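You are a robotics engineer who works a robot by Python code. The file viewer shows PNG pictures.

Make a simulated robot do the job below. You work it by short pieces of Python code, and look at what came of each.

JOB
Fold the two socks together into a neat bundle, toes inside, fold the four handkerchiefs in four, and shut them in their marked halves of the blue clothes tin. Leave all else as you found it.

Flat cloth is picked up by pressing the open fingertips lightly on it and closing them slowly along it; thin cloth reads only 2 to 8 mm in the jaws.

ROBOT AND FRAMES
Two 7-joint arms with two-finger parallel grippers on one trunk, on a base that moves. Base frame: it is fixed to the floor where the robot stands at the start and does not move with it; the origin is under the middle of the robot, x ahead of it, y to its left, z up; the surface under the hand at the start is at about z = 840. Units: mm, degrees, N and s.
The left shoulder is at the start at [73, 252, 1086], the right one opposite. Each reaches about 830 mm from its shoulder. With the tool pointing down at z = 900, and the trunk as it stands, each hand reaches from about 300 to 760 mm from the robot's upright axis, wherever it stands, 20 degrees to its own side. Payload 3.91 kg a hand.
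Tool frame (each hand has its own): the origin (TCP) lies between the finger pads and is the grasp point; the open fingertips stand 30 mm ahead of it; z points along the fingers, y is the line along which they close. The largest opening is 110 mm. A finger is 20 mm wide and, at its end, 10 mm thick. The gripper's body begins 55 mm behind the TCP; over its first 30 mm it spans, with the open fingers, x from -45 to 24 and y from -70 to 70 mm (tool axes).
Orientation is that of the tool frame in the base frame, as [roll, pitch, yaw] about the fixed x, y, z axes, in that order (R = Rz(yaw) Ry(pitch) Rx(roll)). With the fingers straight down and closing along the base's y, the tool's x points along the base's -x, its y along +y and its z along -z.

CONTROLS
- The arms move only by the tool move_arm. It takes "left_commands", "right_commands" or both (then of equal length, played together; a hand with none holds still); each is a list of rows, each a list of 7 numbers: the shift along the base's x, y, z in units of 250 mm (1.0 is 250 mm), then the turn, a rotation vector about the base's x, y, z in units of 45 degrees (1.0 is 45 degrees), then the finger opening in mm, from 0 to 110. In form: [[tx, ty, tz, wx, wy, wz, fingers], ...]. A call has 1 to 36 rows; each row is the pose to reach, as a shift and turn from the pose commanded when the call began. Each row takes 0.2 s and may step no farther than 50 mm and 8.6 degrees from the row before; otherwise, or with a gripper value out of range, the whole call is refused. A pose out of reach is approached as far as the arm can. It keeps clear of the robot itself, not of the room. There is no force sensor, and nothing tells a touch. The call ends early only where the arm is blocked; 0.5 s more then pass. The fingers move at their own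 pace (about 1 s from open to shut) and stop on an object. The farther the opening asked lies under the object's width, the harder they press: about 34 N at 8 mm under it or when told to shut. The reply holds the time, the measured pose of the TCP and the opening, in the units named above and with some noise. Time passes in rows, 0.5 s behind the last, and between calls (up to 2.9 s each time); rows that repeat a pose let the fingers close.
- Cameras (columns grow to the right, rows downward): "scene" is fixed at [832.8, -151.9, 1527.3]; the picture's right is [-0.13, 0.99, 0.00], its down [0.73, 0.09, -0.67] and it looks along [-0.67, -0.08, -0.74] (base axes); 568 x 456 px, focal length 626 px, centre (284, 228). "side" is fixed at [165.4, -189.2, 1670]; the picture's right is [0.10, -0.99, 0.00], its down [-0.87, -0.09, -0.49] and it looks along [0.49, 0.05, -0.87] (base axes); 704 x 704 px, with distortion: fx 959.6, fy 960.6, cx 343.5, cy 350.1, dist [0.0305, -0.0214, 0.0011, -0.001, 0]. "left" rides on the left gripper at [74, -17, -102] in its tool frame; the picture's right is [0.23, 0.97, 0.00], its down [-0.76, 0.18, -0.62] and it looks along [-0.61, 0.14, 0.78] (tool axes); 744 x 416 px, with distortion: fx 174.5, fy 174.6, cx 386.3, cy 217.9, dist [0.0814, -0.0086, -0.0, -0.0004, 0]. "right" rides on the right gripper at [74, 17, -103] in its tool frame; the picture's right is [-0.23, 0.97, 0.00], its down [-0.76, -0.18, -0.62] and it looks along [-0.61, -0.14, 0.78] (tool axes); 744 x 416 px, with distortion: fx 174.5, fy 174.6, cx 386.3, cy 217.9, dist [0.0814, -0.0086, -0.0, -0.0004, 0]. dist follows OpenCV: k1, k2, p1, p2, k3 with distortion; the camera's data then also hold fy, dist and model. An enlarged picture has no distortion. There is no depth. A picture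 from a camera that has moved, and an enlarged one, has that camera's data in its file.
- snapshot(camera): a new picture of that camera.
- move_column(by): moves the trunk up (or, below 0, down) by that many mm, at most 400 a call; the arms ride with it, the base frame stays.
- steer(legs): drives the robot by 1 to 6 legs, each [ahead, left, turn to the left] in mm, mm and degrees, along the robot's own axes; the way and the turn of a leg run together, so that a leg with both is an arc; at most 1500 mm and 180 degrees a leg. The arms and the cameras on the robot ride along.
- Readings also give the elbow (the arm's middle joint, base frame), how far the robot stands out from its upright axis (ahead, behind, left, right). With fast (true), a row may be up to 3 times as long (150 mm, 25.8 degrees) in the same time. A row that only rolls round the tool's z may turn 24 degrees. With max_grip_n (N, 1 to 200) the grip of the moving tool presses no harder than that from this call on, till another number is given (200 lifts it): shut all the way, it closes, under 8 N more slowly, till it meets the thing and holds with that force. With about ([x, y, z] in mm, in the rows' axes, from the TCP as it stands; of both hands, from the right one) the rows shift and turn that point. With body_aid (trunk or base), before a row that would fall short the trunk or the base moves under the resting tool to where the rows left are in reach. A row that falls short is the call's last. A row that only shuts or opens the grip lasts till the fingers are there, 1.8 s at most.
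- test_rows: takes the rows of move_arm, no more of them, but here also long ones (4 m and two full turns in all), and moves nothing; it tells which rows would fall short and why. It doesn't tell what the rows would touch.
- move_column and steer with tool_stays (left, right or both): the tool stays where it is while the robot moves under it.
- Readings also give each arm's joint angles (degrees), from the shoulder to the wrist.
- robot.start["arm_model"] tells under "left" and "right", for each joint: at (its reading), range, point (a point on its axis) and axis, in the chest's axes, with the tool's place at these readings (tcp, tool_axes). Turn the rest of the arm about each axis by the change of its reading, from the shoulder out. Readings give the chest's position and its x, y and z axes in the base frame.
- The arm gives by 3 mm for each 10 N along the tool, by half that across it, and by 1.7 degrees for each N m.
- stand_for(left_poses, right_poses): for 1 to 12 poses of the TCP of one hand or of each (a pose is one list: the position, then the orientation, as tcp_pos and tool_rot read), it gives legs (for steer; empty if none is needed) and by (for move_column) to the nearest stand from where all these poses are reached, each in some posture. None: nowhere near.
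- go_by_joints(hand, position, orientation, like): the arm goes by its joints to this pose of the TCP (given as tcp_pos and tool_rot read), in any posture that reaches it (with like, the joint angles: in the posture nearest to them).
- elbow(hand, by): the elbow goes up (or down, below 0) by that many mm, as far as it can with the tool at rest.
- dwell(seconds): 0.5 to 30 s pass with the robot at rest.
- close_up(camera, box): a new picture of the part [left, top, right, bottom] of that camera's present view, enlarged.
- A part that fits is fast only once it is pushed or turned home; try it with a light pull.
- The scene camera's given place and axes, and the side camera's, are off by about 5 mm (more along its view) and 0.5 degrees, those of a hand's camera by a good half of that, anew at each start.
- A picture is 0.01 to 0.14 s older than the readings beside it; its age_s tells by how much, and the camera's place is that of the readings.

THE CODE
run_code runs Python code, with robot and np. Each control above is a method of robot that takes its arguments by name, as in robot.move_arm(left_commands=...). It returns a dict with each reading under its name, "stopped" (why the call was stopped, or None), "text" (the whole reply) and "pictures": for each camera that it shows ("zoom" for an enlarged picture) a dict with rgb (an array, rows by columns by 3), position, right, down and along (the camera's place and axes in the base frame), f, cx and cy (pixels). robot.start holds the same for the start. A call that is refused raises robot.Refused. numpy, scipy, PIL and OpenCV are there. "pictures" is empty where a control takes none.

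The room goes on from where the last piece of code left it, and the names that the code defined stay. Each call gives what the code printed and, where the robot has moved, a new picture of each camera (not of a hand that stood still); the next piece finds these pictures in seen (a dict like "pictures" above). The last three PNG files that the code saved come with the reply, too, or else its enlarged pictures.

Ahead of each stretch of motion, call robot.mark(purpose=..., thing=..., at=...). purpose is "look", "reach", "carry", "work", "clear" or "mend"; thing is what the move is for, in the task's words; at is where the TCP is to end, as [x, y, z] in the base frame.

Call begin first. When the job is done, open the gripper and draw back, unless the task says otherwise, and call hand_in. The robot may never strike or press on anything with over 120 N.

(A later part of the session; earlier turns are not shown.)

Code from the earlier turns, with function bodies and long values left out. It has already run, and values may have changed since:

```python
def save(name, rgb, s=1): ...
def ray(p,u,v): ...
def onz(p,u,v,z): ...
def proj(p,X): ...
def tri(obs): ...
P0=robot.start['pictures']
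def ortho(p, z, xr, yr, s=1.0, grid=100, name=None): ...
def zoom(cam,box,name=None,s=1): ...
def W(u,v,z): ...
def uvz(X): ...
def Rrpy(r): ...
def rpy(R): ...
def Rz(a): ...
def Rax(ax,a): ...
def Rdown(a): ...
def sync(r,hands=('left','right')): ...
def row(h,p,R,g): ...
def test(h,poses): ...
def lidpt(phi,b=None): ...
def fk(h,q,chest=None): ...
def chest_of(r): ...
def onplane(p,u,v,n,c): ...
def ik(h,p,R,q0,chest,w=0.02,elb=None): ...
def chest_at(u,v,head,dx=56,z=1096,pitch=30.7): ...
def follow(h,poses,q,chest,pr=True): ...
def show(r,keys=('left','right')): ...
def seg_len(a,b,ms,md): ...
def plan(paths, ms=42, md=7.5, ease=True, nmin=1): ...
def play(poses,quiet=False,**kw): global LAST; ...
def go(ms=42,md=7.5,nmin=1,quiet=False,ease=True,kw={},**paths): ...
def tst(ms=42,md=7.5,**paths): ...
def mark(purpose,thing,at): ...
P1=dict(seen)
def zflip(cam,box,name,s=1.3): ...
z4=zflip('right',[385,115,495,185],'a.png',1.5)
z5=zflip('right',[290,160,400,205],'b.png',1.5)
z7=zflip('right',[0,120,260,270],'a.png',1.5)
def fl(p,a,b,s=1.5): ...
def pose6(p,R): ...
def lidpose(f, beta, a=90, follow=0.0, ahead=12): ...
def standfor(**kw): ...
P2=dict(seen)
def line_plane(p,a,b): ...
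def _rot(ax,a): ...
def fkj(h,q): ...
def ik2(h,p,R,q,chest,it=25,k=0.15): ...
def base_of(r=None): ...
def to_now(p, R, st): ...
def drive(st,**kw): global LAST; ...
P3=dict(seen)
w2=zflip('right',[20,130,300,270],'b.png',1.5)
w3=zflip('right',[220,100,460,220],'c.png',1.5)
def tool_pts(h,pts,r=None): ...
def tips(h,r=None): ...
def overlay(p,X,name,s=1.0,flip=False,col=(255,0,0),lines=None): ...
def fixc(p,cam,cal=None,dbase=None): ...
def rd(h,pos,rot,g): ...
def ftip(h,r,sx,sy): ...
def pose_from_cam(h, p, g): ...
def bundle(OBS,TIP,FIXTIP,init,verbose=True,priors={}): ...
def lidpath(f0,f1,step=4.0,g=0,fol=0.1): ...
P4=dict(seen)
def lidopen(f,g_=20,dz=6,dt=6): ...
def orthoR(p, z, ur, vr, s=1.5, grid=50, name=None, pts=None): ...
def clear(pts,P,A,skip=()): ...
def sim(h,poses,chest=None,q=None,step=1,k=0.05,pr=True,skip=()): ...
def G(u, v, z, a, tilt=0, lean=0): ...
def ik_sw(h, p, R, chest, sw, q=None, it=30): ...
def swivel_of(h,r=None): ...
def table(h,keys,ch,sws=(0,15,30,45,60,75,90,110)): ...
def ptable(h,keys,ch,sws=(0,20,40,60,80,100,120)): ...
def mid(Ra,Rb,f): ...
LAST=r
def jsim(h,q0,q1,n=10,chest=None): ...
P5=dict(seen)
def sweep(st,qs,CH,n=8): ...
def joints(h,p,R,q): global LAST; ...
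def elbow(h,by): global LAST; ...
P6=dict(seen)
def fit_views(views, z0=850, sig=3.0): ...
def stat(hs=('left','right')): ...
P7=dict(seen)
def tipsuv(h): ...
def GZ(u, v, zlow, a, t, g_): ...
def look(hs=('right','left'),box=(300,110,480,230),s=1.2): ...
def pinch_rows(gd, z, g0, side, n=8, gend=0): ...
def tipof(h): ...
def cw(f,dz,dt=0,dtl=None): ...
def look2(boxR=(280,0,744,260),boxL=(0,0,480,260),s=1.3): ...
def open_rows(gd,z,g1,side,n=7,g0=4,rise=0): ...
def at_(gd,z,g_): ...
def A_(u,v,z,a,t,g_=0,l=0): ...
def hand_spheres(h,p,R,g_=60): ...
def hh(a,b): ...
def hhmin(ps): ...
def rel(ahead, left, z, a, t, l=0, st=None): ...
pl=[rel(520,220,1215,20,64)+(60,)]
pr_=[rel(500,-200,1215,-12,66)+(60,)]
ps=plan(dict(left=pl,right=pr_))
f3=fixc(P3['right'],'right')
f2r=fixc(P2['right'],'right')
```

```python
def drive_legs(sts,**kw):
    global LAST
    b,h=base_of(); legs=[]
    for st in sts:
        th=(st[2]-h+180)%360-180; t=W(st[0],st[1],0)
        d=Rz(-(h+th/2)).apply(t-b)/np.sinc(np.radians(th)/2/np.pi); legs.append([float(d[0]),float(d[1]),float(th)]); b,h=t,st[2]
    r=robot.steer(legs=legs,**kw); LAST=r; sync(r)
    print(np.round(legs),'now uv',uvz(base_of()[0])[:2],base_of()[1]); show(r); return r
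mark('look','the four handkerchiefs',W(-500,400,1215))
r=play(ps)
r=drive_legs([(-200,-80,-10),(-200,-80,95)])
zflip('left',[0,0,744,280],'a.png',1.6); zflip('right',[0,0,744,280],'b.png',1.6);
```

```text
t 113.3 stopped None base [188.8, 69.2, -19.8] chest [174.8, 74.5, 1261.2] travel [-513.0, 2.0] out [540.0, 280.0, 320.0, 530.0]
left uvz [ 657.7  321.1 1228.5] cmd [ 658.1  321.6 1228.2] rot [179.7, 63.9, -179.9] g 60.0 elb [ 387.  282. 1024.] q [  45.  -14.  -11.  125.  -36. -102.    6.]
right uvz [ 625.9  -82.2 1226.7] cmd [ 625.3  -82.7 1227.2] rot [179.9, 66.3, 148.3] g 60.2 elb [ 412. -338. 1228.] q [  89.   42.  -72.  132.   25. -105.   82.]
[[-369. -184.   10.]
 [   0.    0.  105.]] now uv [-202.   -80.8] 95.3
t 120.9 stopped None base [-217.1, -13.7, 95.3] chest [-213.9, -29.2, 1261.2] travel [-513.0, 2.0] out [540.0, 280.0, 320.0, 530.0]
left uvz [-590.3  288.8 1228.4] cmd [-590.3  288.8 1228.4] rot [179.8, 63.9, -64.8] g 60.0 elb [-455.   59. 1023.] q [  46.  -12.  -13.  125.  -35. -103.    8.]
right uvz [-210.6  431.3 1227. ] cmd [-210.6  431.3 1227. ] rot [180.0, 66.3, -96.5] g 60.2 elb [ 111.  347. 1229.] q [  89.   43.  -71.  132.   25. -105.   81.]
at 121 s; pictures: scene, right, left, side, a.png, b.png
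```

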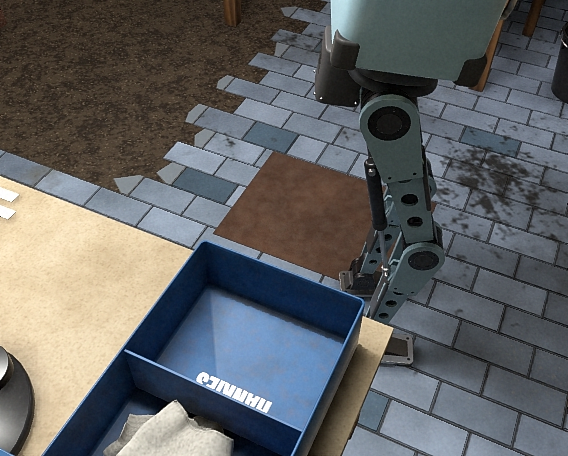

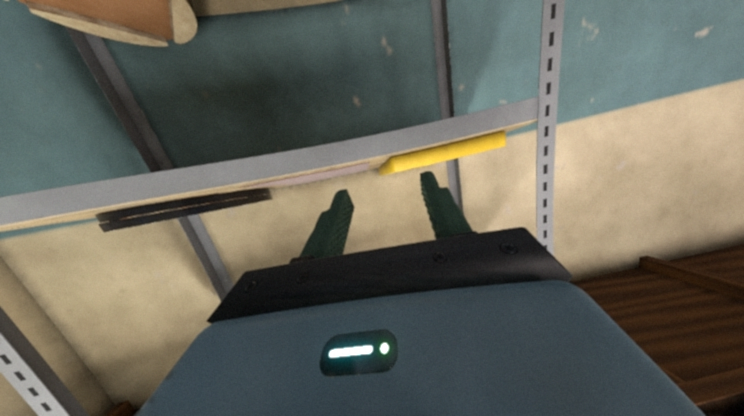

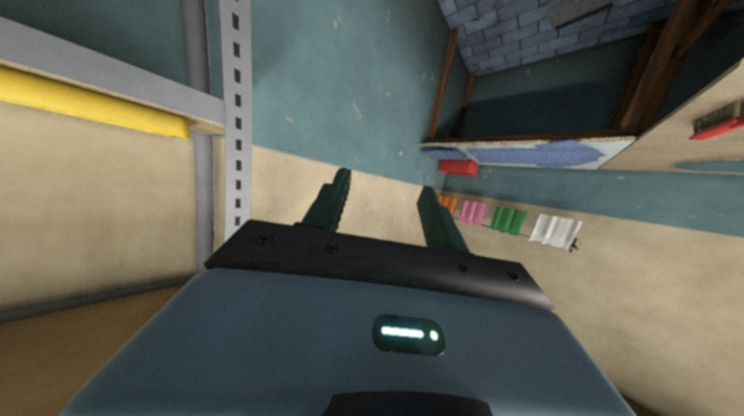

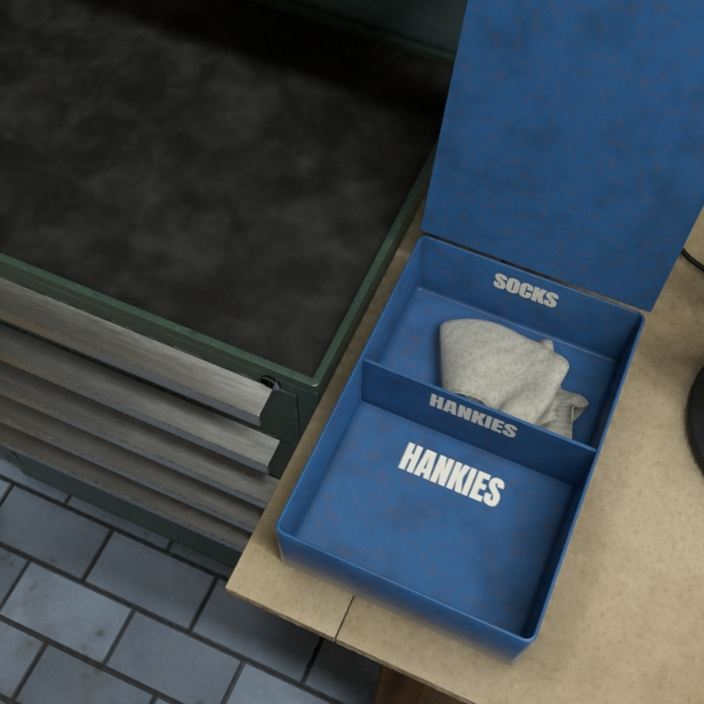

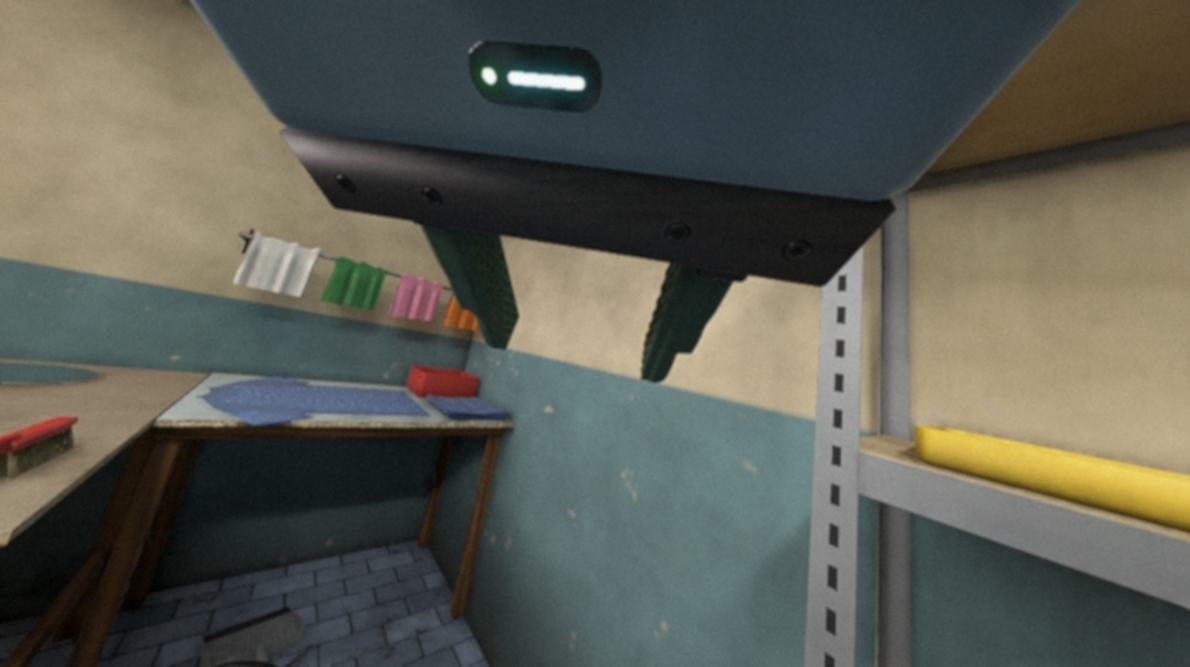

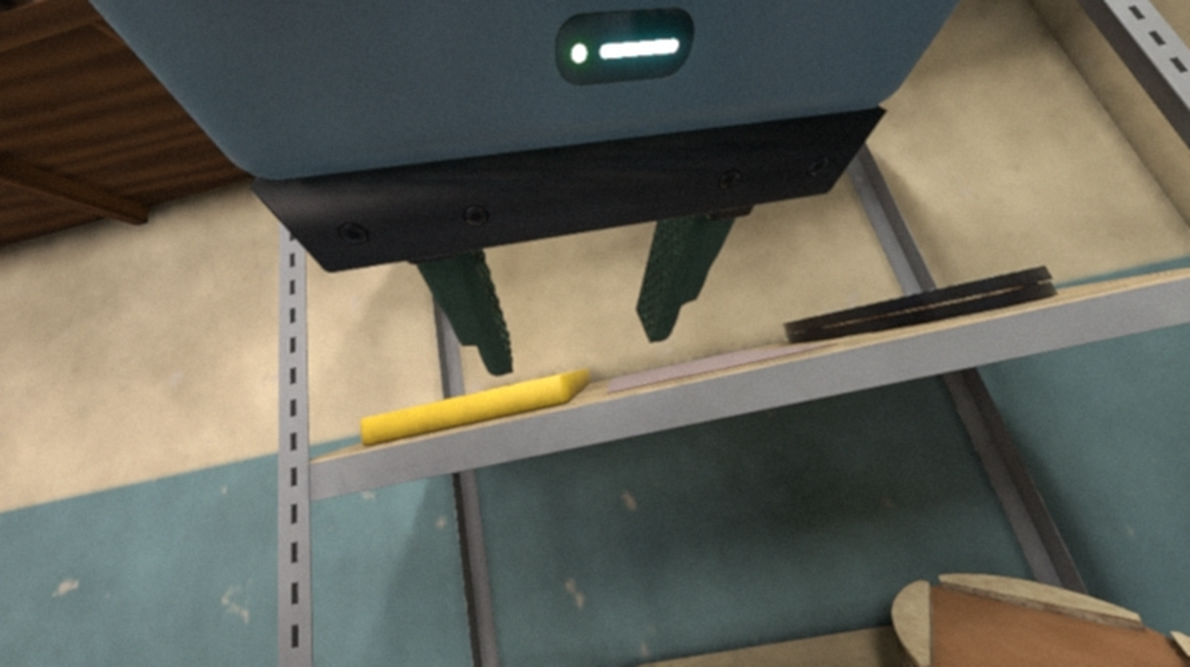

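```python
P8=dict(seen)
v1=zflip('right',[220,140,400,210],'a.png',1.5)
v2=zflip('left',[480,195,590,260],'b.png',1.5)
v3=zflip('left',[410,120,640,215],'c.png',1.5)
```

```text
at 121 s; pictures: a.png, b.png, c.png
```

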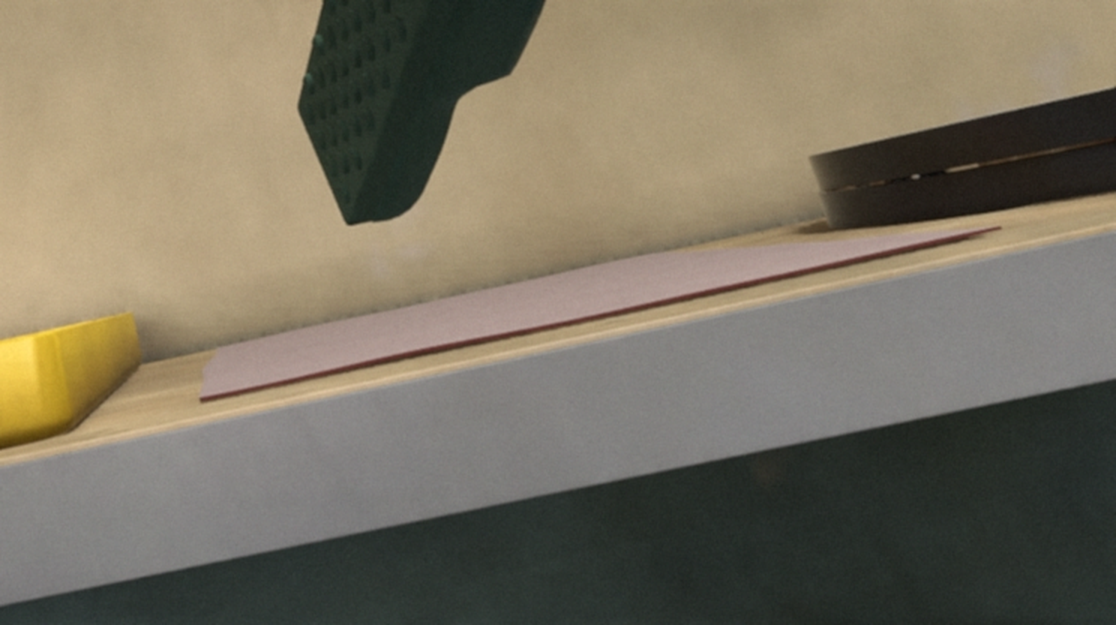

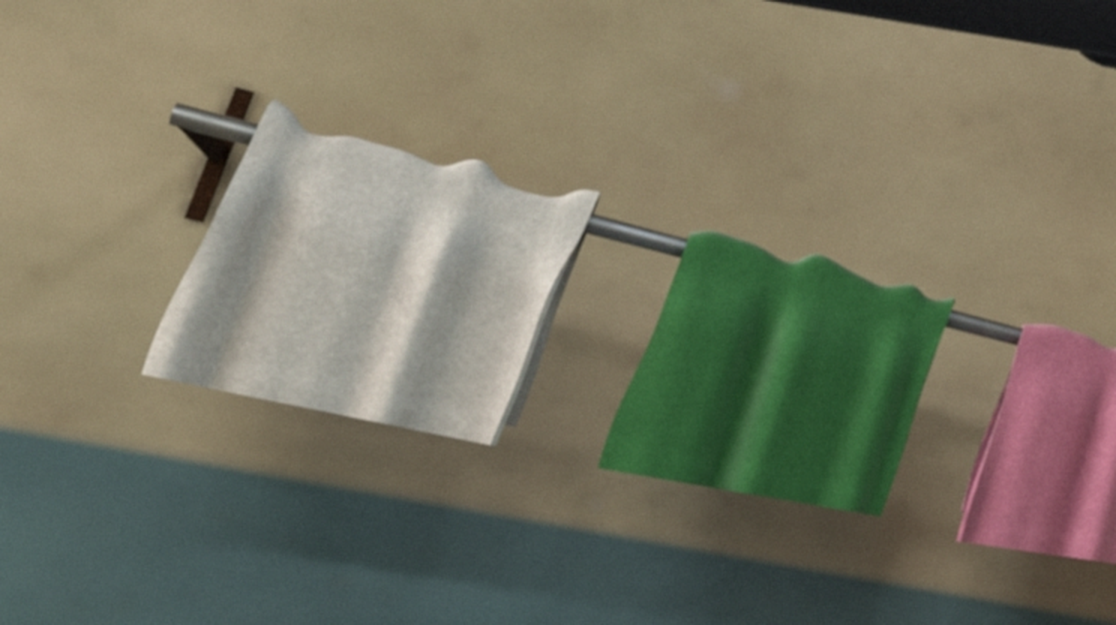

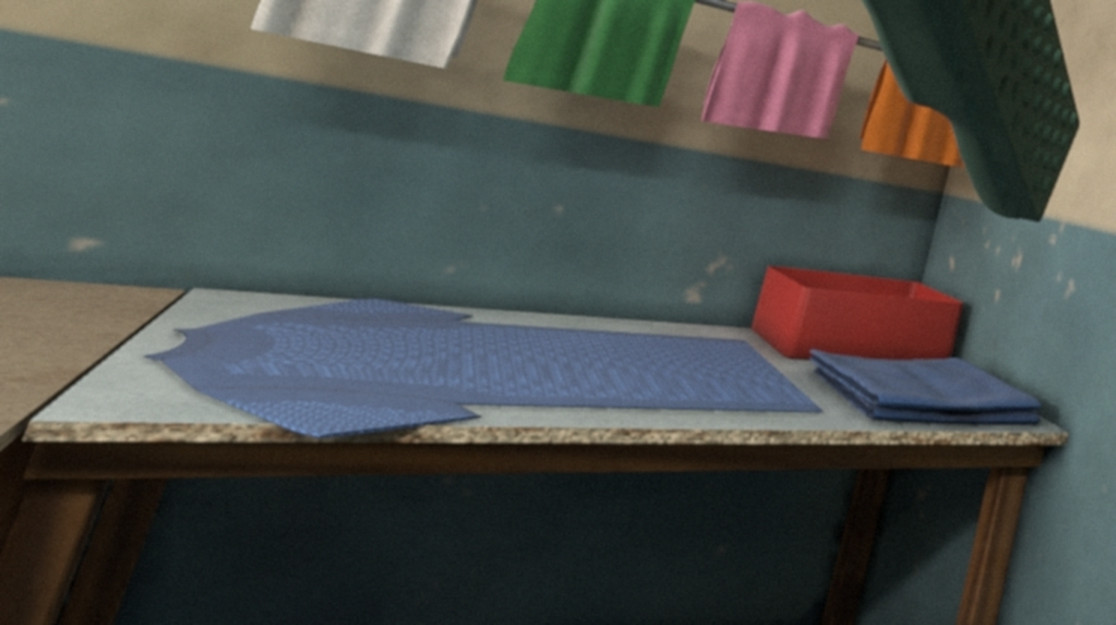

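```python
v4=zflip('left',[412,135,472,172],'a.png',1.5)
f8=fixc(v3,'left'); fw=fixc(w2,'right')
print('table corner',uvz(tri([(f8,*fl(v3,1065,428)),(fw,*fl(w2,1040,330))])[0]),tri([(f8,*fl(v3,1065,428)),(fw,*fl(w2,1040,330))])[1])
for n,a,b in [('stack near-left',(872,412),(722,338)),('stack near-right',(1038,415),(972,320)),('stack far-left',(810,351),(590,309)),('stack far-right',(958,358),(778,289)),('shirt hem',(820,410),(655,348)),
  ('green bl',(506,80),(235,193)),('green br',(660,106),(342,176)),('white br',(445,68),(205,200)),('pink bl',(703,122),(378,173)),('pink tl',(738,3),(360,80))]:
    X,e=tri([(f8,*fl(v3,*a)),(fw,*fl(w2,*b))]); print(n,uvz(X),e)
```

```text
table corner [-1659.1   952.4   907.8] [22.7, 22.7]
stack near-left [-1843.1   758.1   884.7] [11.4, 11.4]
stack near-right [-1750.6   960.8   905.2] [19.7, 19.7]
stack far-left [-2098.8   735.4   909.8] [14.3, 14.3]
stack far-right [-2022.4   945.9   927.5] [19.6, 19.6]
shirt hem [-1903.7   708.9   867.4] [13.8, 13.8]
green bl [-2255.7   251.6  1235.4] [3.6, 3.6]
green br [-2205.    442.7  1239.1] [9.7, 9.7]
white br [-2214.3   181.   1233. ] [3.9, 3.9]
pink bl [-2216.2   509.2  1230.4] [8.5, 8.5]
pink tl [-2181.5   500.8  1431.9] [1.5, 1.5]
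at 121 s; pictures: a.png
```

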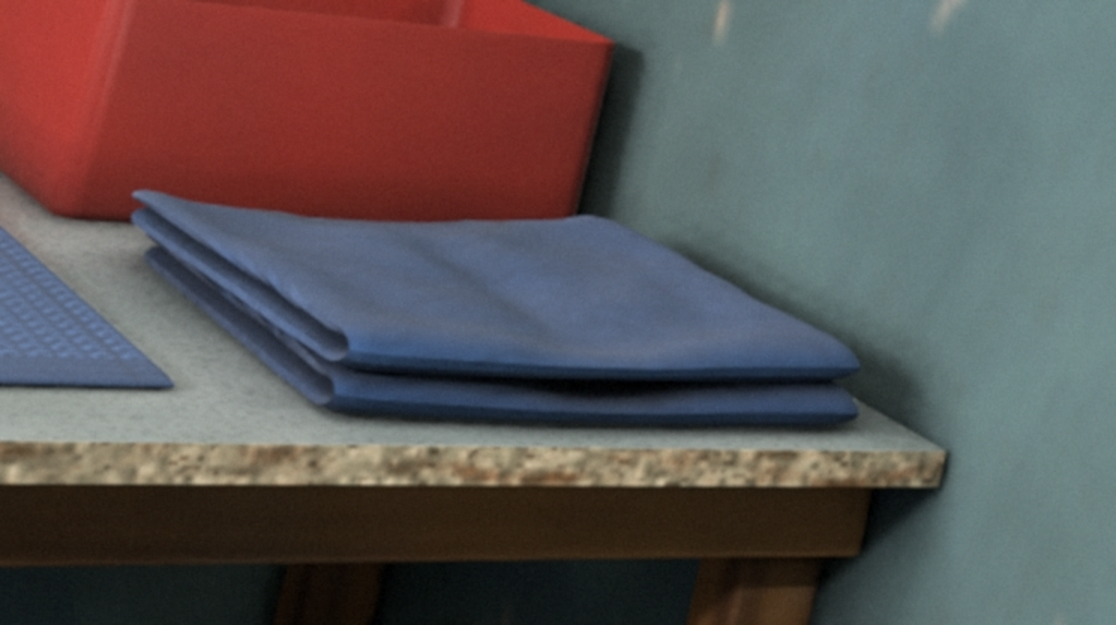

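```python
fz5=fixc(z5,'right')
for n,cs in dict(salmon=[(162,424),(402,375),(464,427),(188,482)],white=[(466,361),(703,317),(793,360),(520,412)],lilac=[(751,304),(975,261),(1125,290),(862,345)],case=[(126,424),(617,329)],table=[(122,502),(95,393)]).items():
    X=np.array([uvz(onz(fz5,*fl(z5,*c),787)) for c in cs]); print(n,X[:,:2].round().tolist(),np.linalg.norm(X-np.roll(X,1,0),axis=1).round())
fz4=fixc(z4,'right')
X=np.array([uvz(onz(fz4,*fl(z4,*c),842)) for c in [(460,302),(515,227),(848,162),(838,233),(985,138),(213,563),(803,447)]]); print(X.round())
print(uvz(fz5['position']))
```

```text
salmon [[292.0, -2332.0], [27.0, -2333.0], [30.0, -2056.0], [291.0, -2064.0]] [268. 265. 276. 262.]
white [[-46.0, -2338.0], [-308.0, -2317.0], [-290.0, -2053.0], [-28.0, -2069.0]] [269. 263. 264. 263.]
lilac [[-370.0, -2333.0], [-624.0, -2320.0], [-629.0, -2058.0], [-361.0, -2056.0]] [277. 255. 262. 268.]
case [[329.0, -2369.0], [-220.0, -2344.0]] [549. 549.]
table [[355.0, -2041.0], [352.0, -2579.0]] [538. 538.]
[[  857. -1847.   842.]
 [  874. -2112.   842.]
 [  522. -2100.   842.]
 [  520. -1816.   842.]
 [  376. -2081.   842.]
 [  863. -1364.   842.]
 [  518. -1345.   842.]]
[ 388.5 -379.8 1198.2]
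at 121 s; pictures: none, as the robot has not moved
```

```python
a=orthoR(fixc(P0['left'],'left'),660,(-600,600),(550,1150),0.7,100); b=orthoR(fixc(P8['right'],'right'),660,(-600,600),(550,1150),0.7,100); c=orthoR(fixc(P0['left'],'left'),139,(-600,600),(550,1150),0.7,100)
save('a.png',np.hstack([a,b,c]))
orthoR(fixc(w3,'right'),860,(-2500,-1200),(-2500,100),0.45,200,'b.png')
orthoR(fixc(z7,'right'),860,(-2500,-1200),(-2500,100),0.45,200,'c.png');
```

```text
at 121 s; pictures: a.png, b.png, c.png
```

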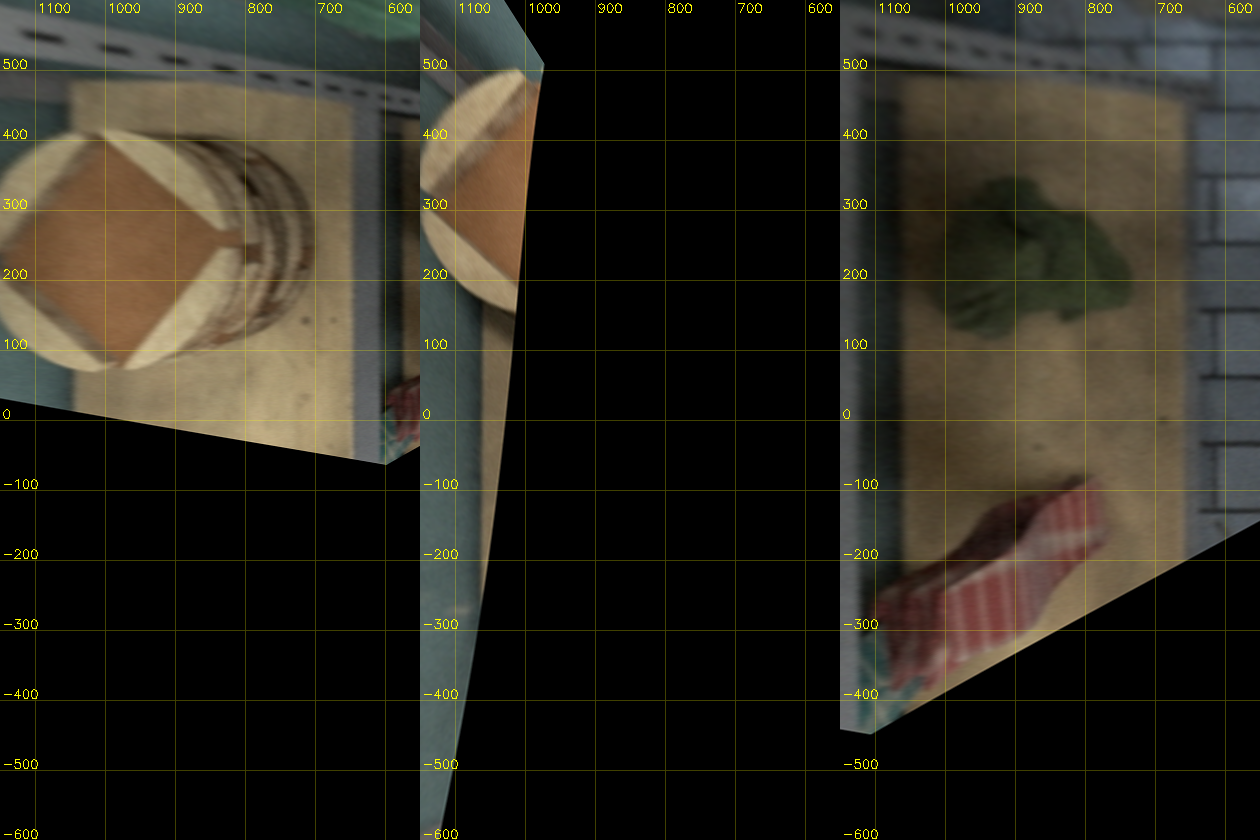

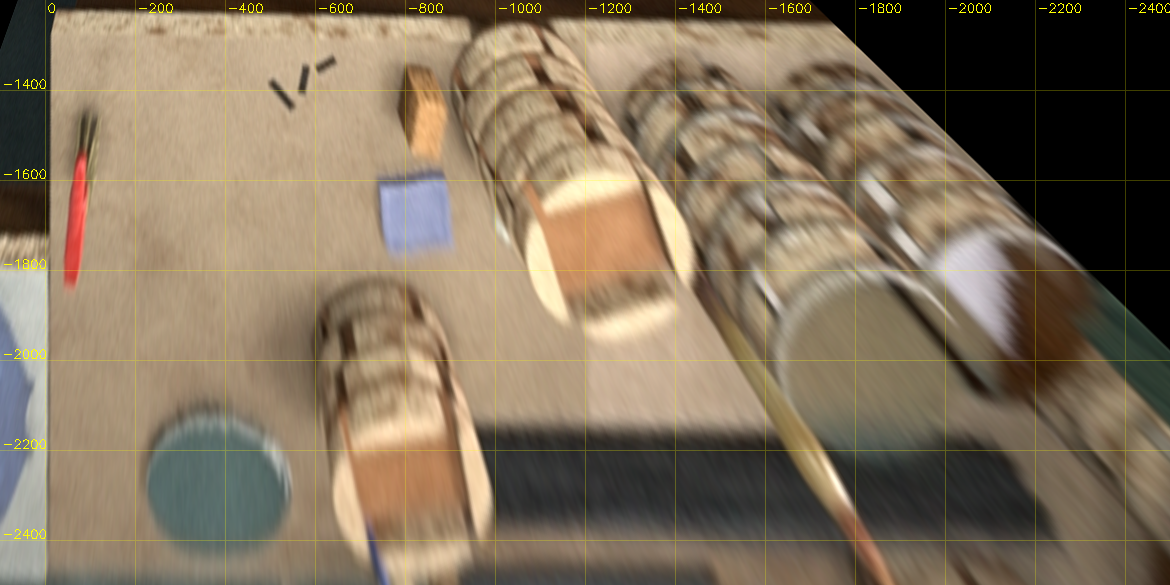

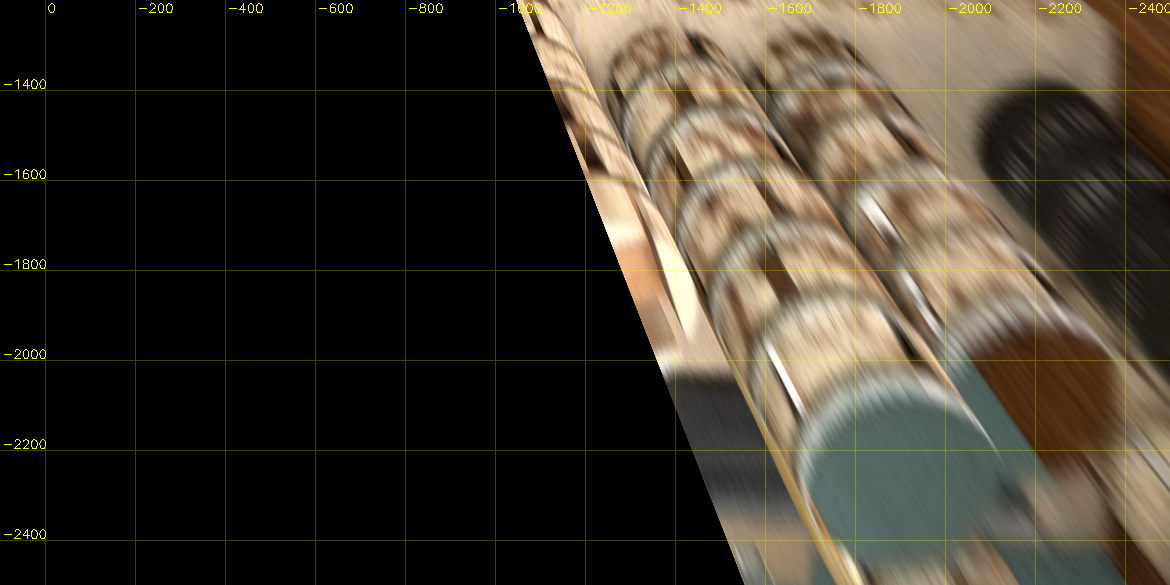

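```python
PP={}
for cam in ['scene','side','left','right']:
    r=robot.snapshot(camera=cam); PP[cam]=r['pictures'][cam]
print(r['text'])
save('a.png',PP['scene']['rgb'],1.6)
save('b.png',PP['side']['rgb'],1.3)
im=np.vstack([PP['left']['rgb'][::-1,::-1],PP['right']['rgb'][::-1,::-1]])
save('c.png',im,1.5)
```

```text
taken
at 121 s; pictures: a.png, b.png, c.png
```

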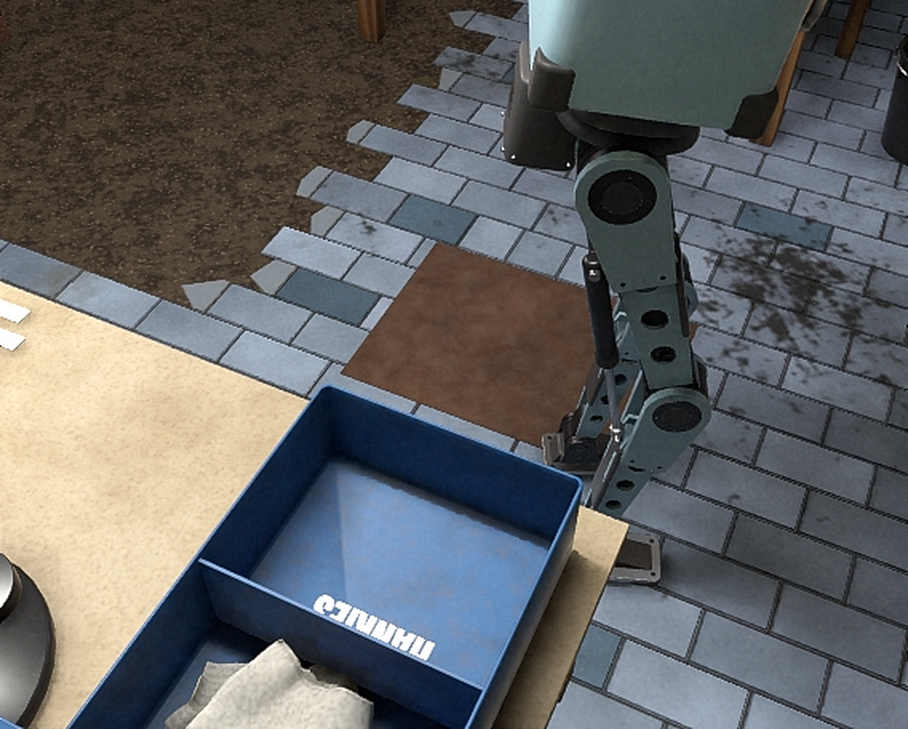

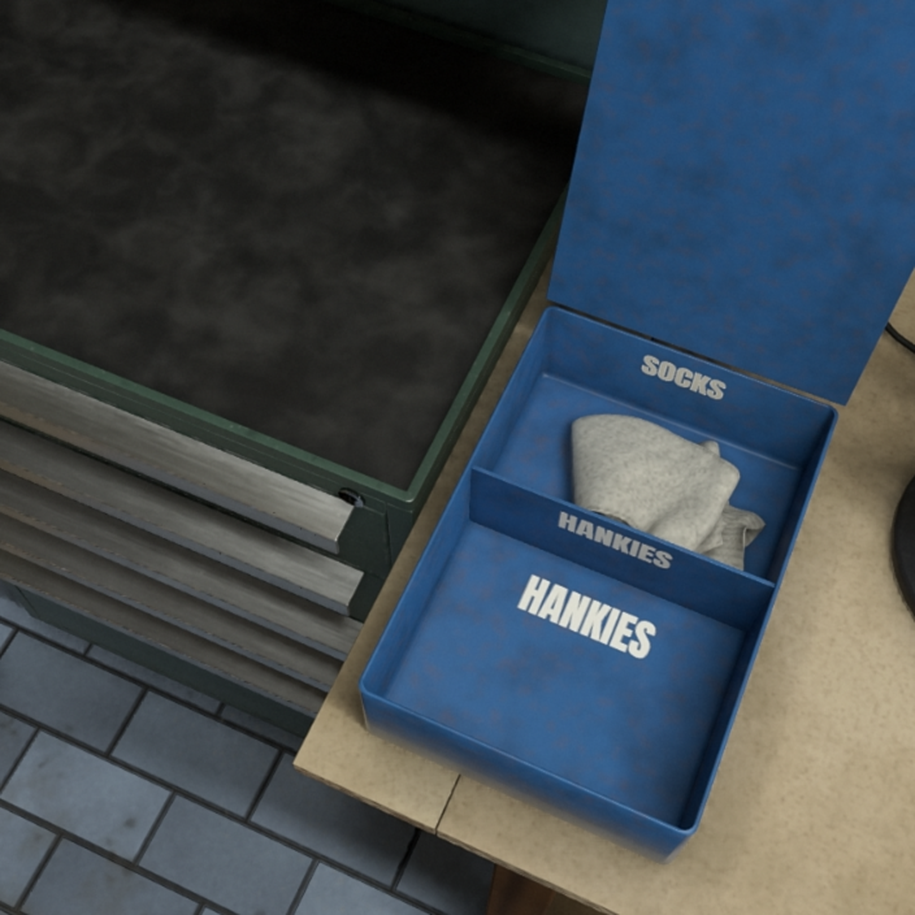

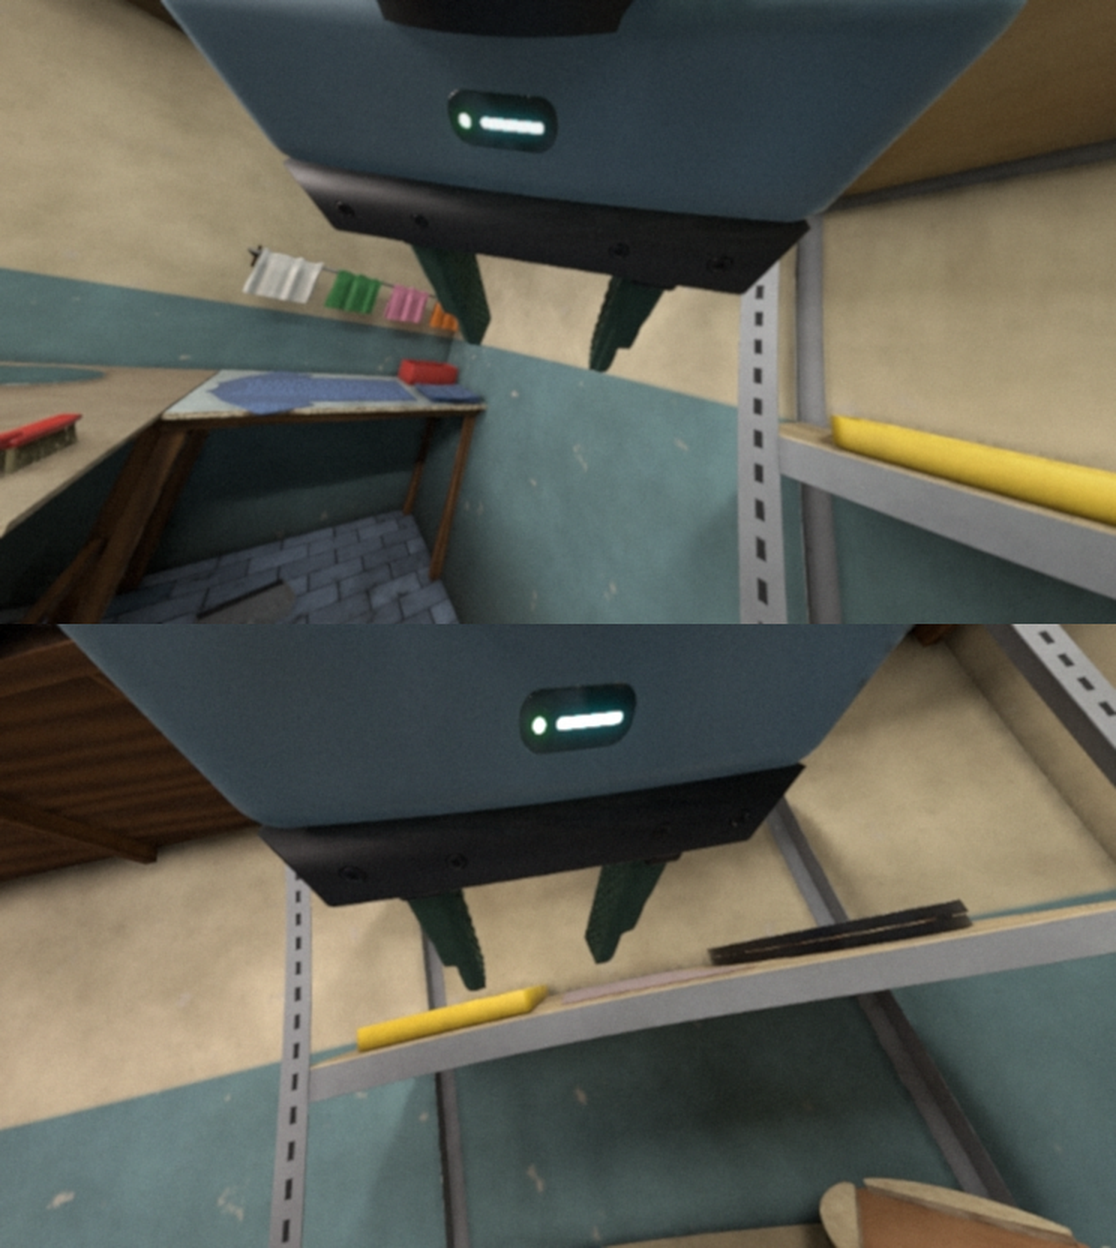

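```python
for i,Pn in enumerate([P0,P1,P2,P3,P4,P5,P6,P7,P8]):
    print(i,list(Pn.keys()))
def stack(Ps,name,s=1.0):
    rows=[]
    for Pn in Ps:
        ims=[Pn[c]['rgb'][::-1,::-1] if c in Pn else np.zeros((416,744,3),np.uint8) for c in ('left','right')]
        rows.append(np.hstack(ims))
    save(name,np.vstack(rows),s)
stack([P0,P1,P2],'a.png',1.2)
stack([P3,P4,P5],'b.png',1.2)
stack([P6,P7,P8],'c.png',1.2)
```

```text
0 ['scene', 'right', 'left', 'side']
1 ['scene', 'right', 'left', 'side']
2 ['scene', 'right', 'left', 'side']
3 ['scene', 'right', 'left', 'side']
4 ['scene', 'right', 'left', 'side']
5 ['scene', 'right', 'left', 'side']
6 ['scene', 'right', 'left', 'side']
7 ['scene', 'right', 'left', 'side']
8 ['scene', 'right', 'left', 'side']
at 121 s; pictures: a.png, b.png, c.png
```

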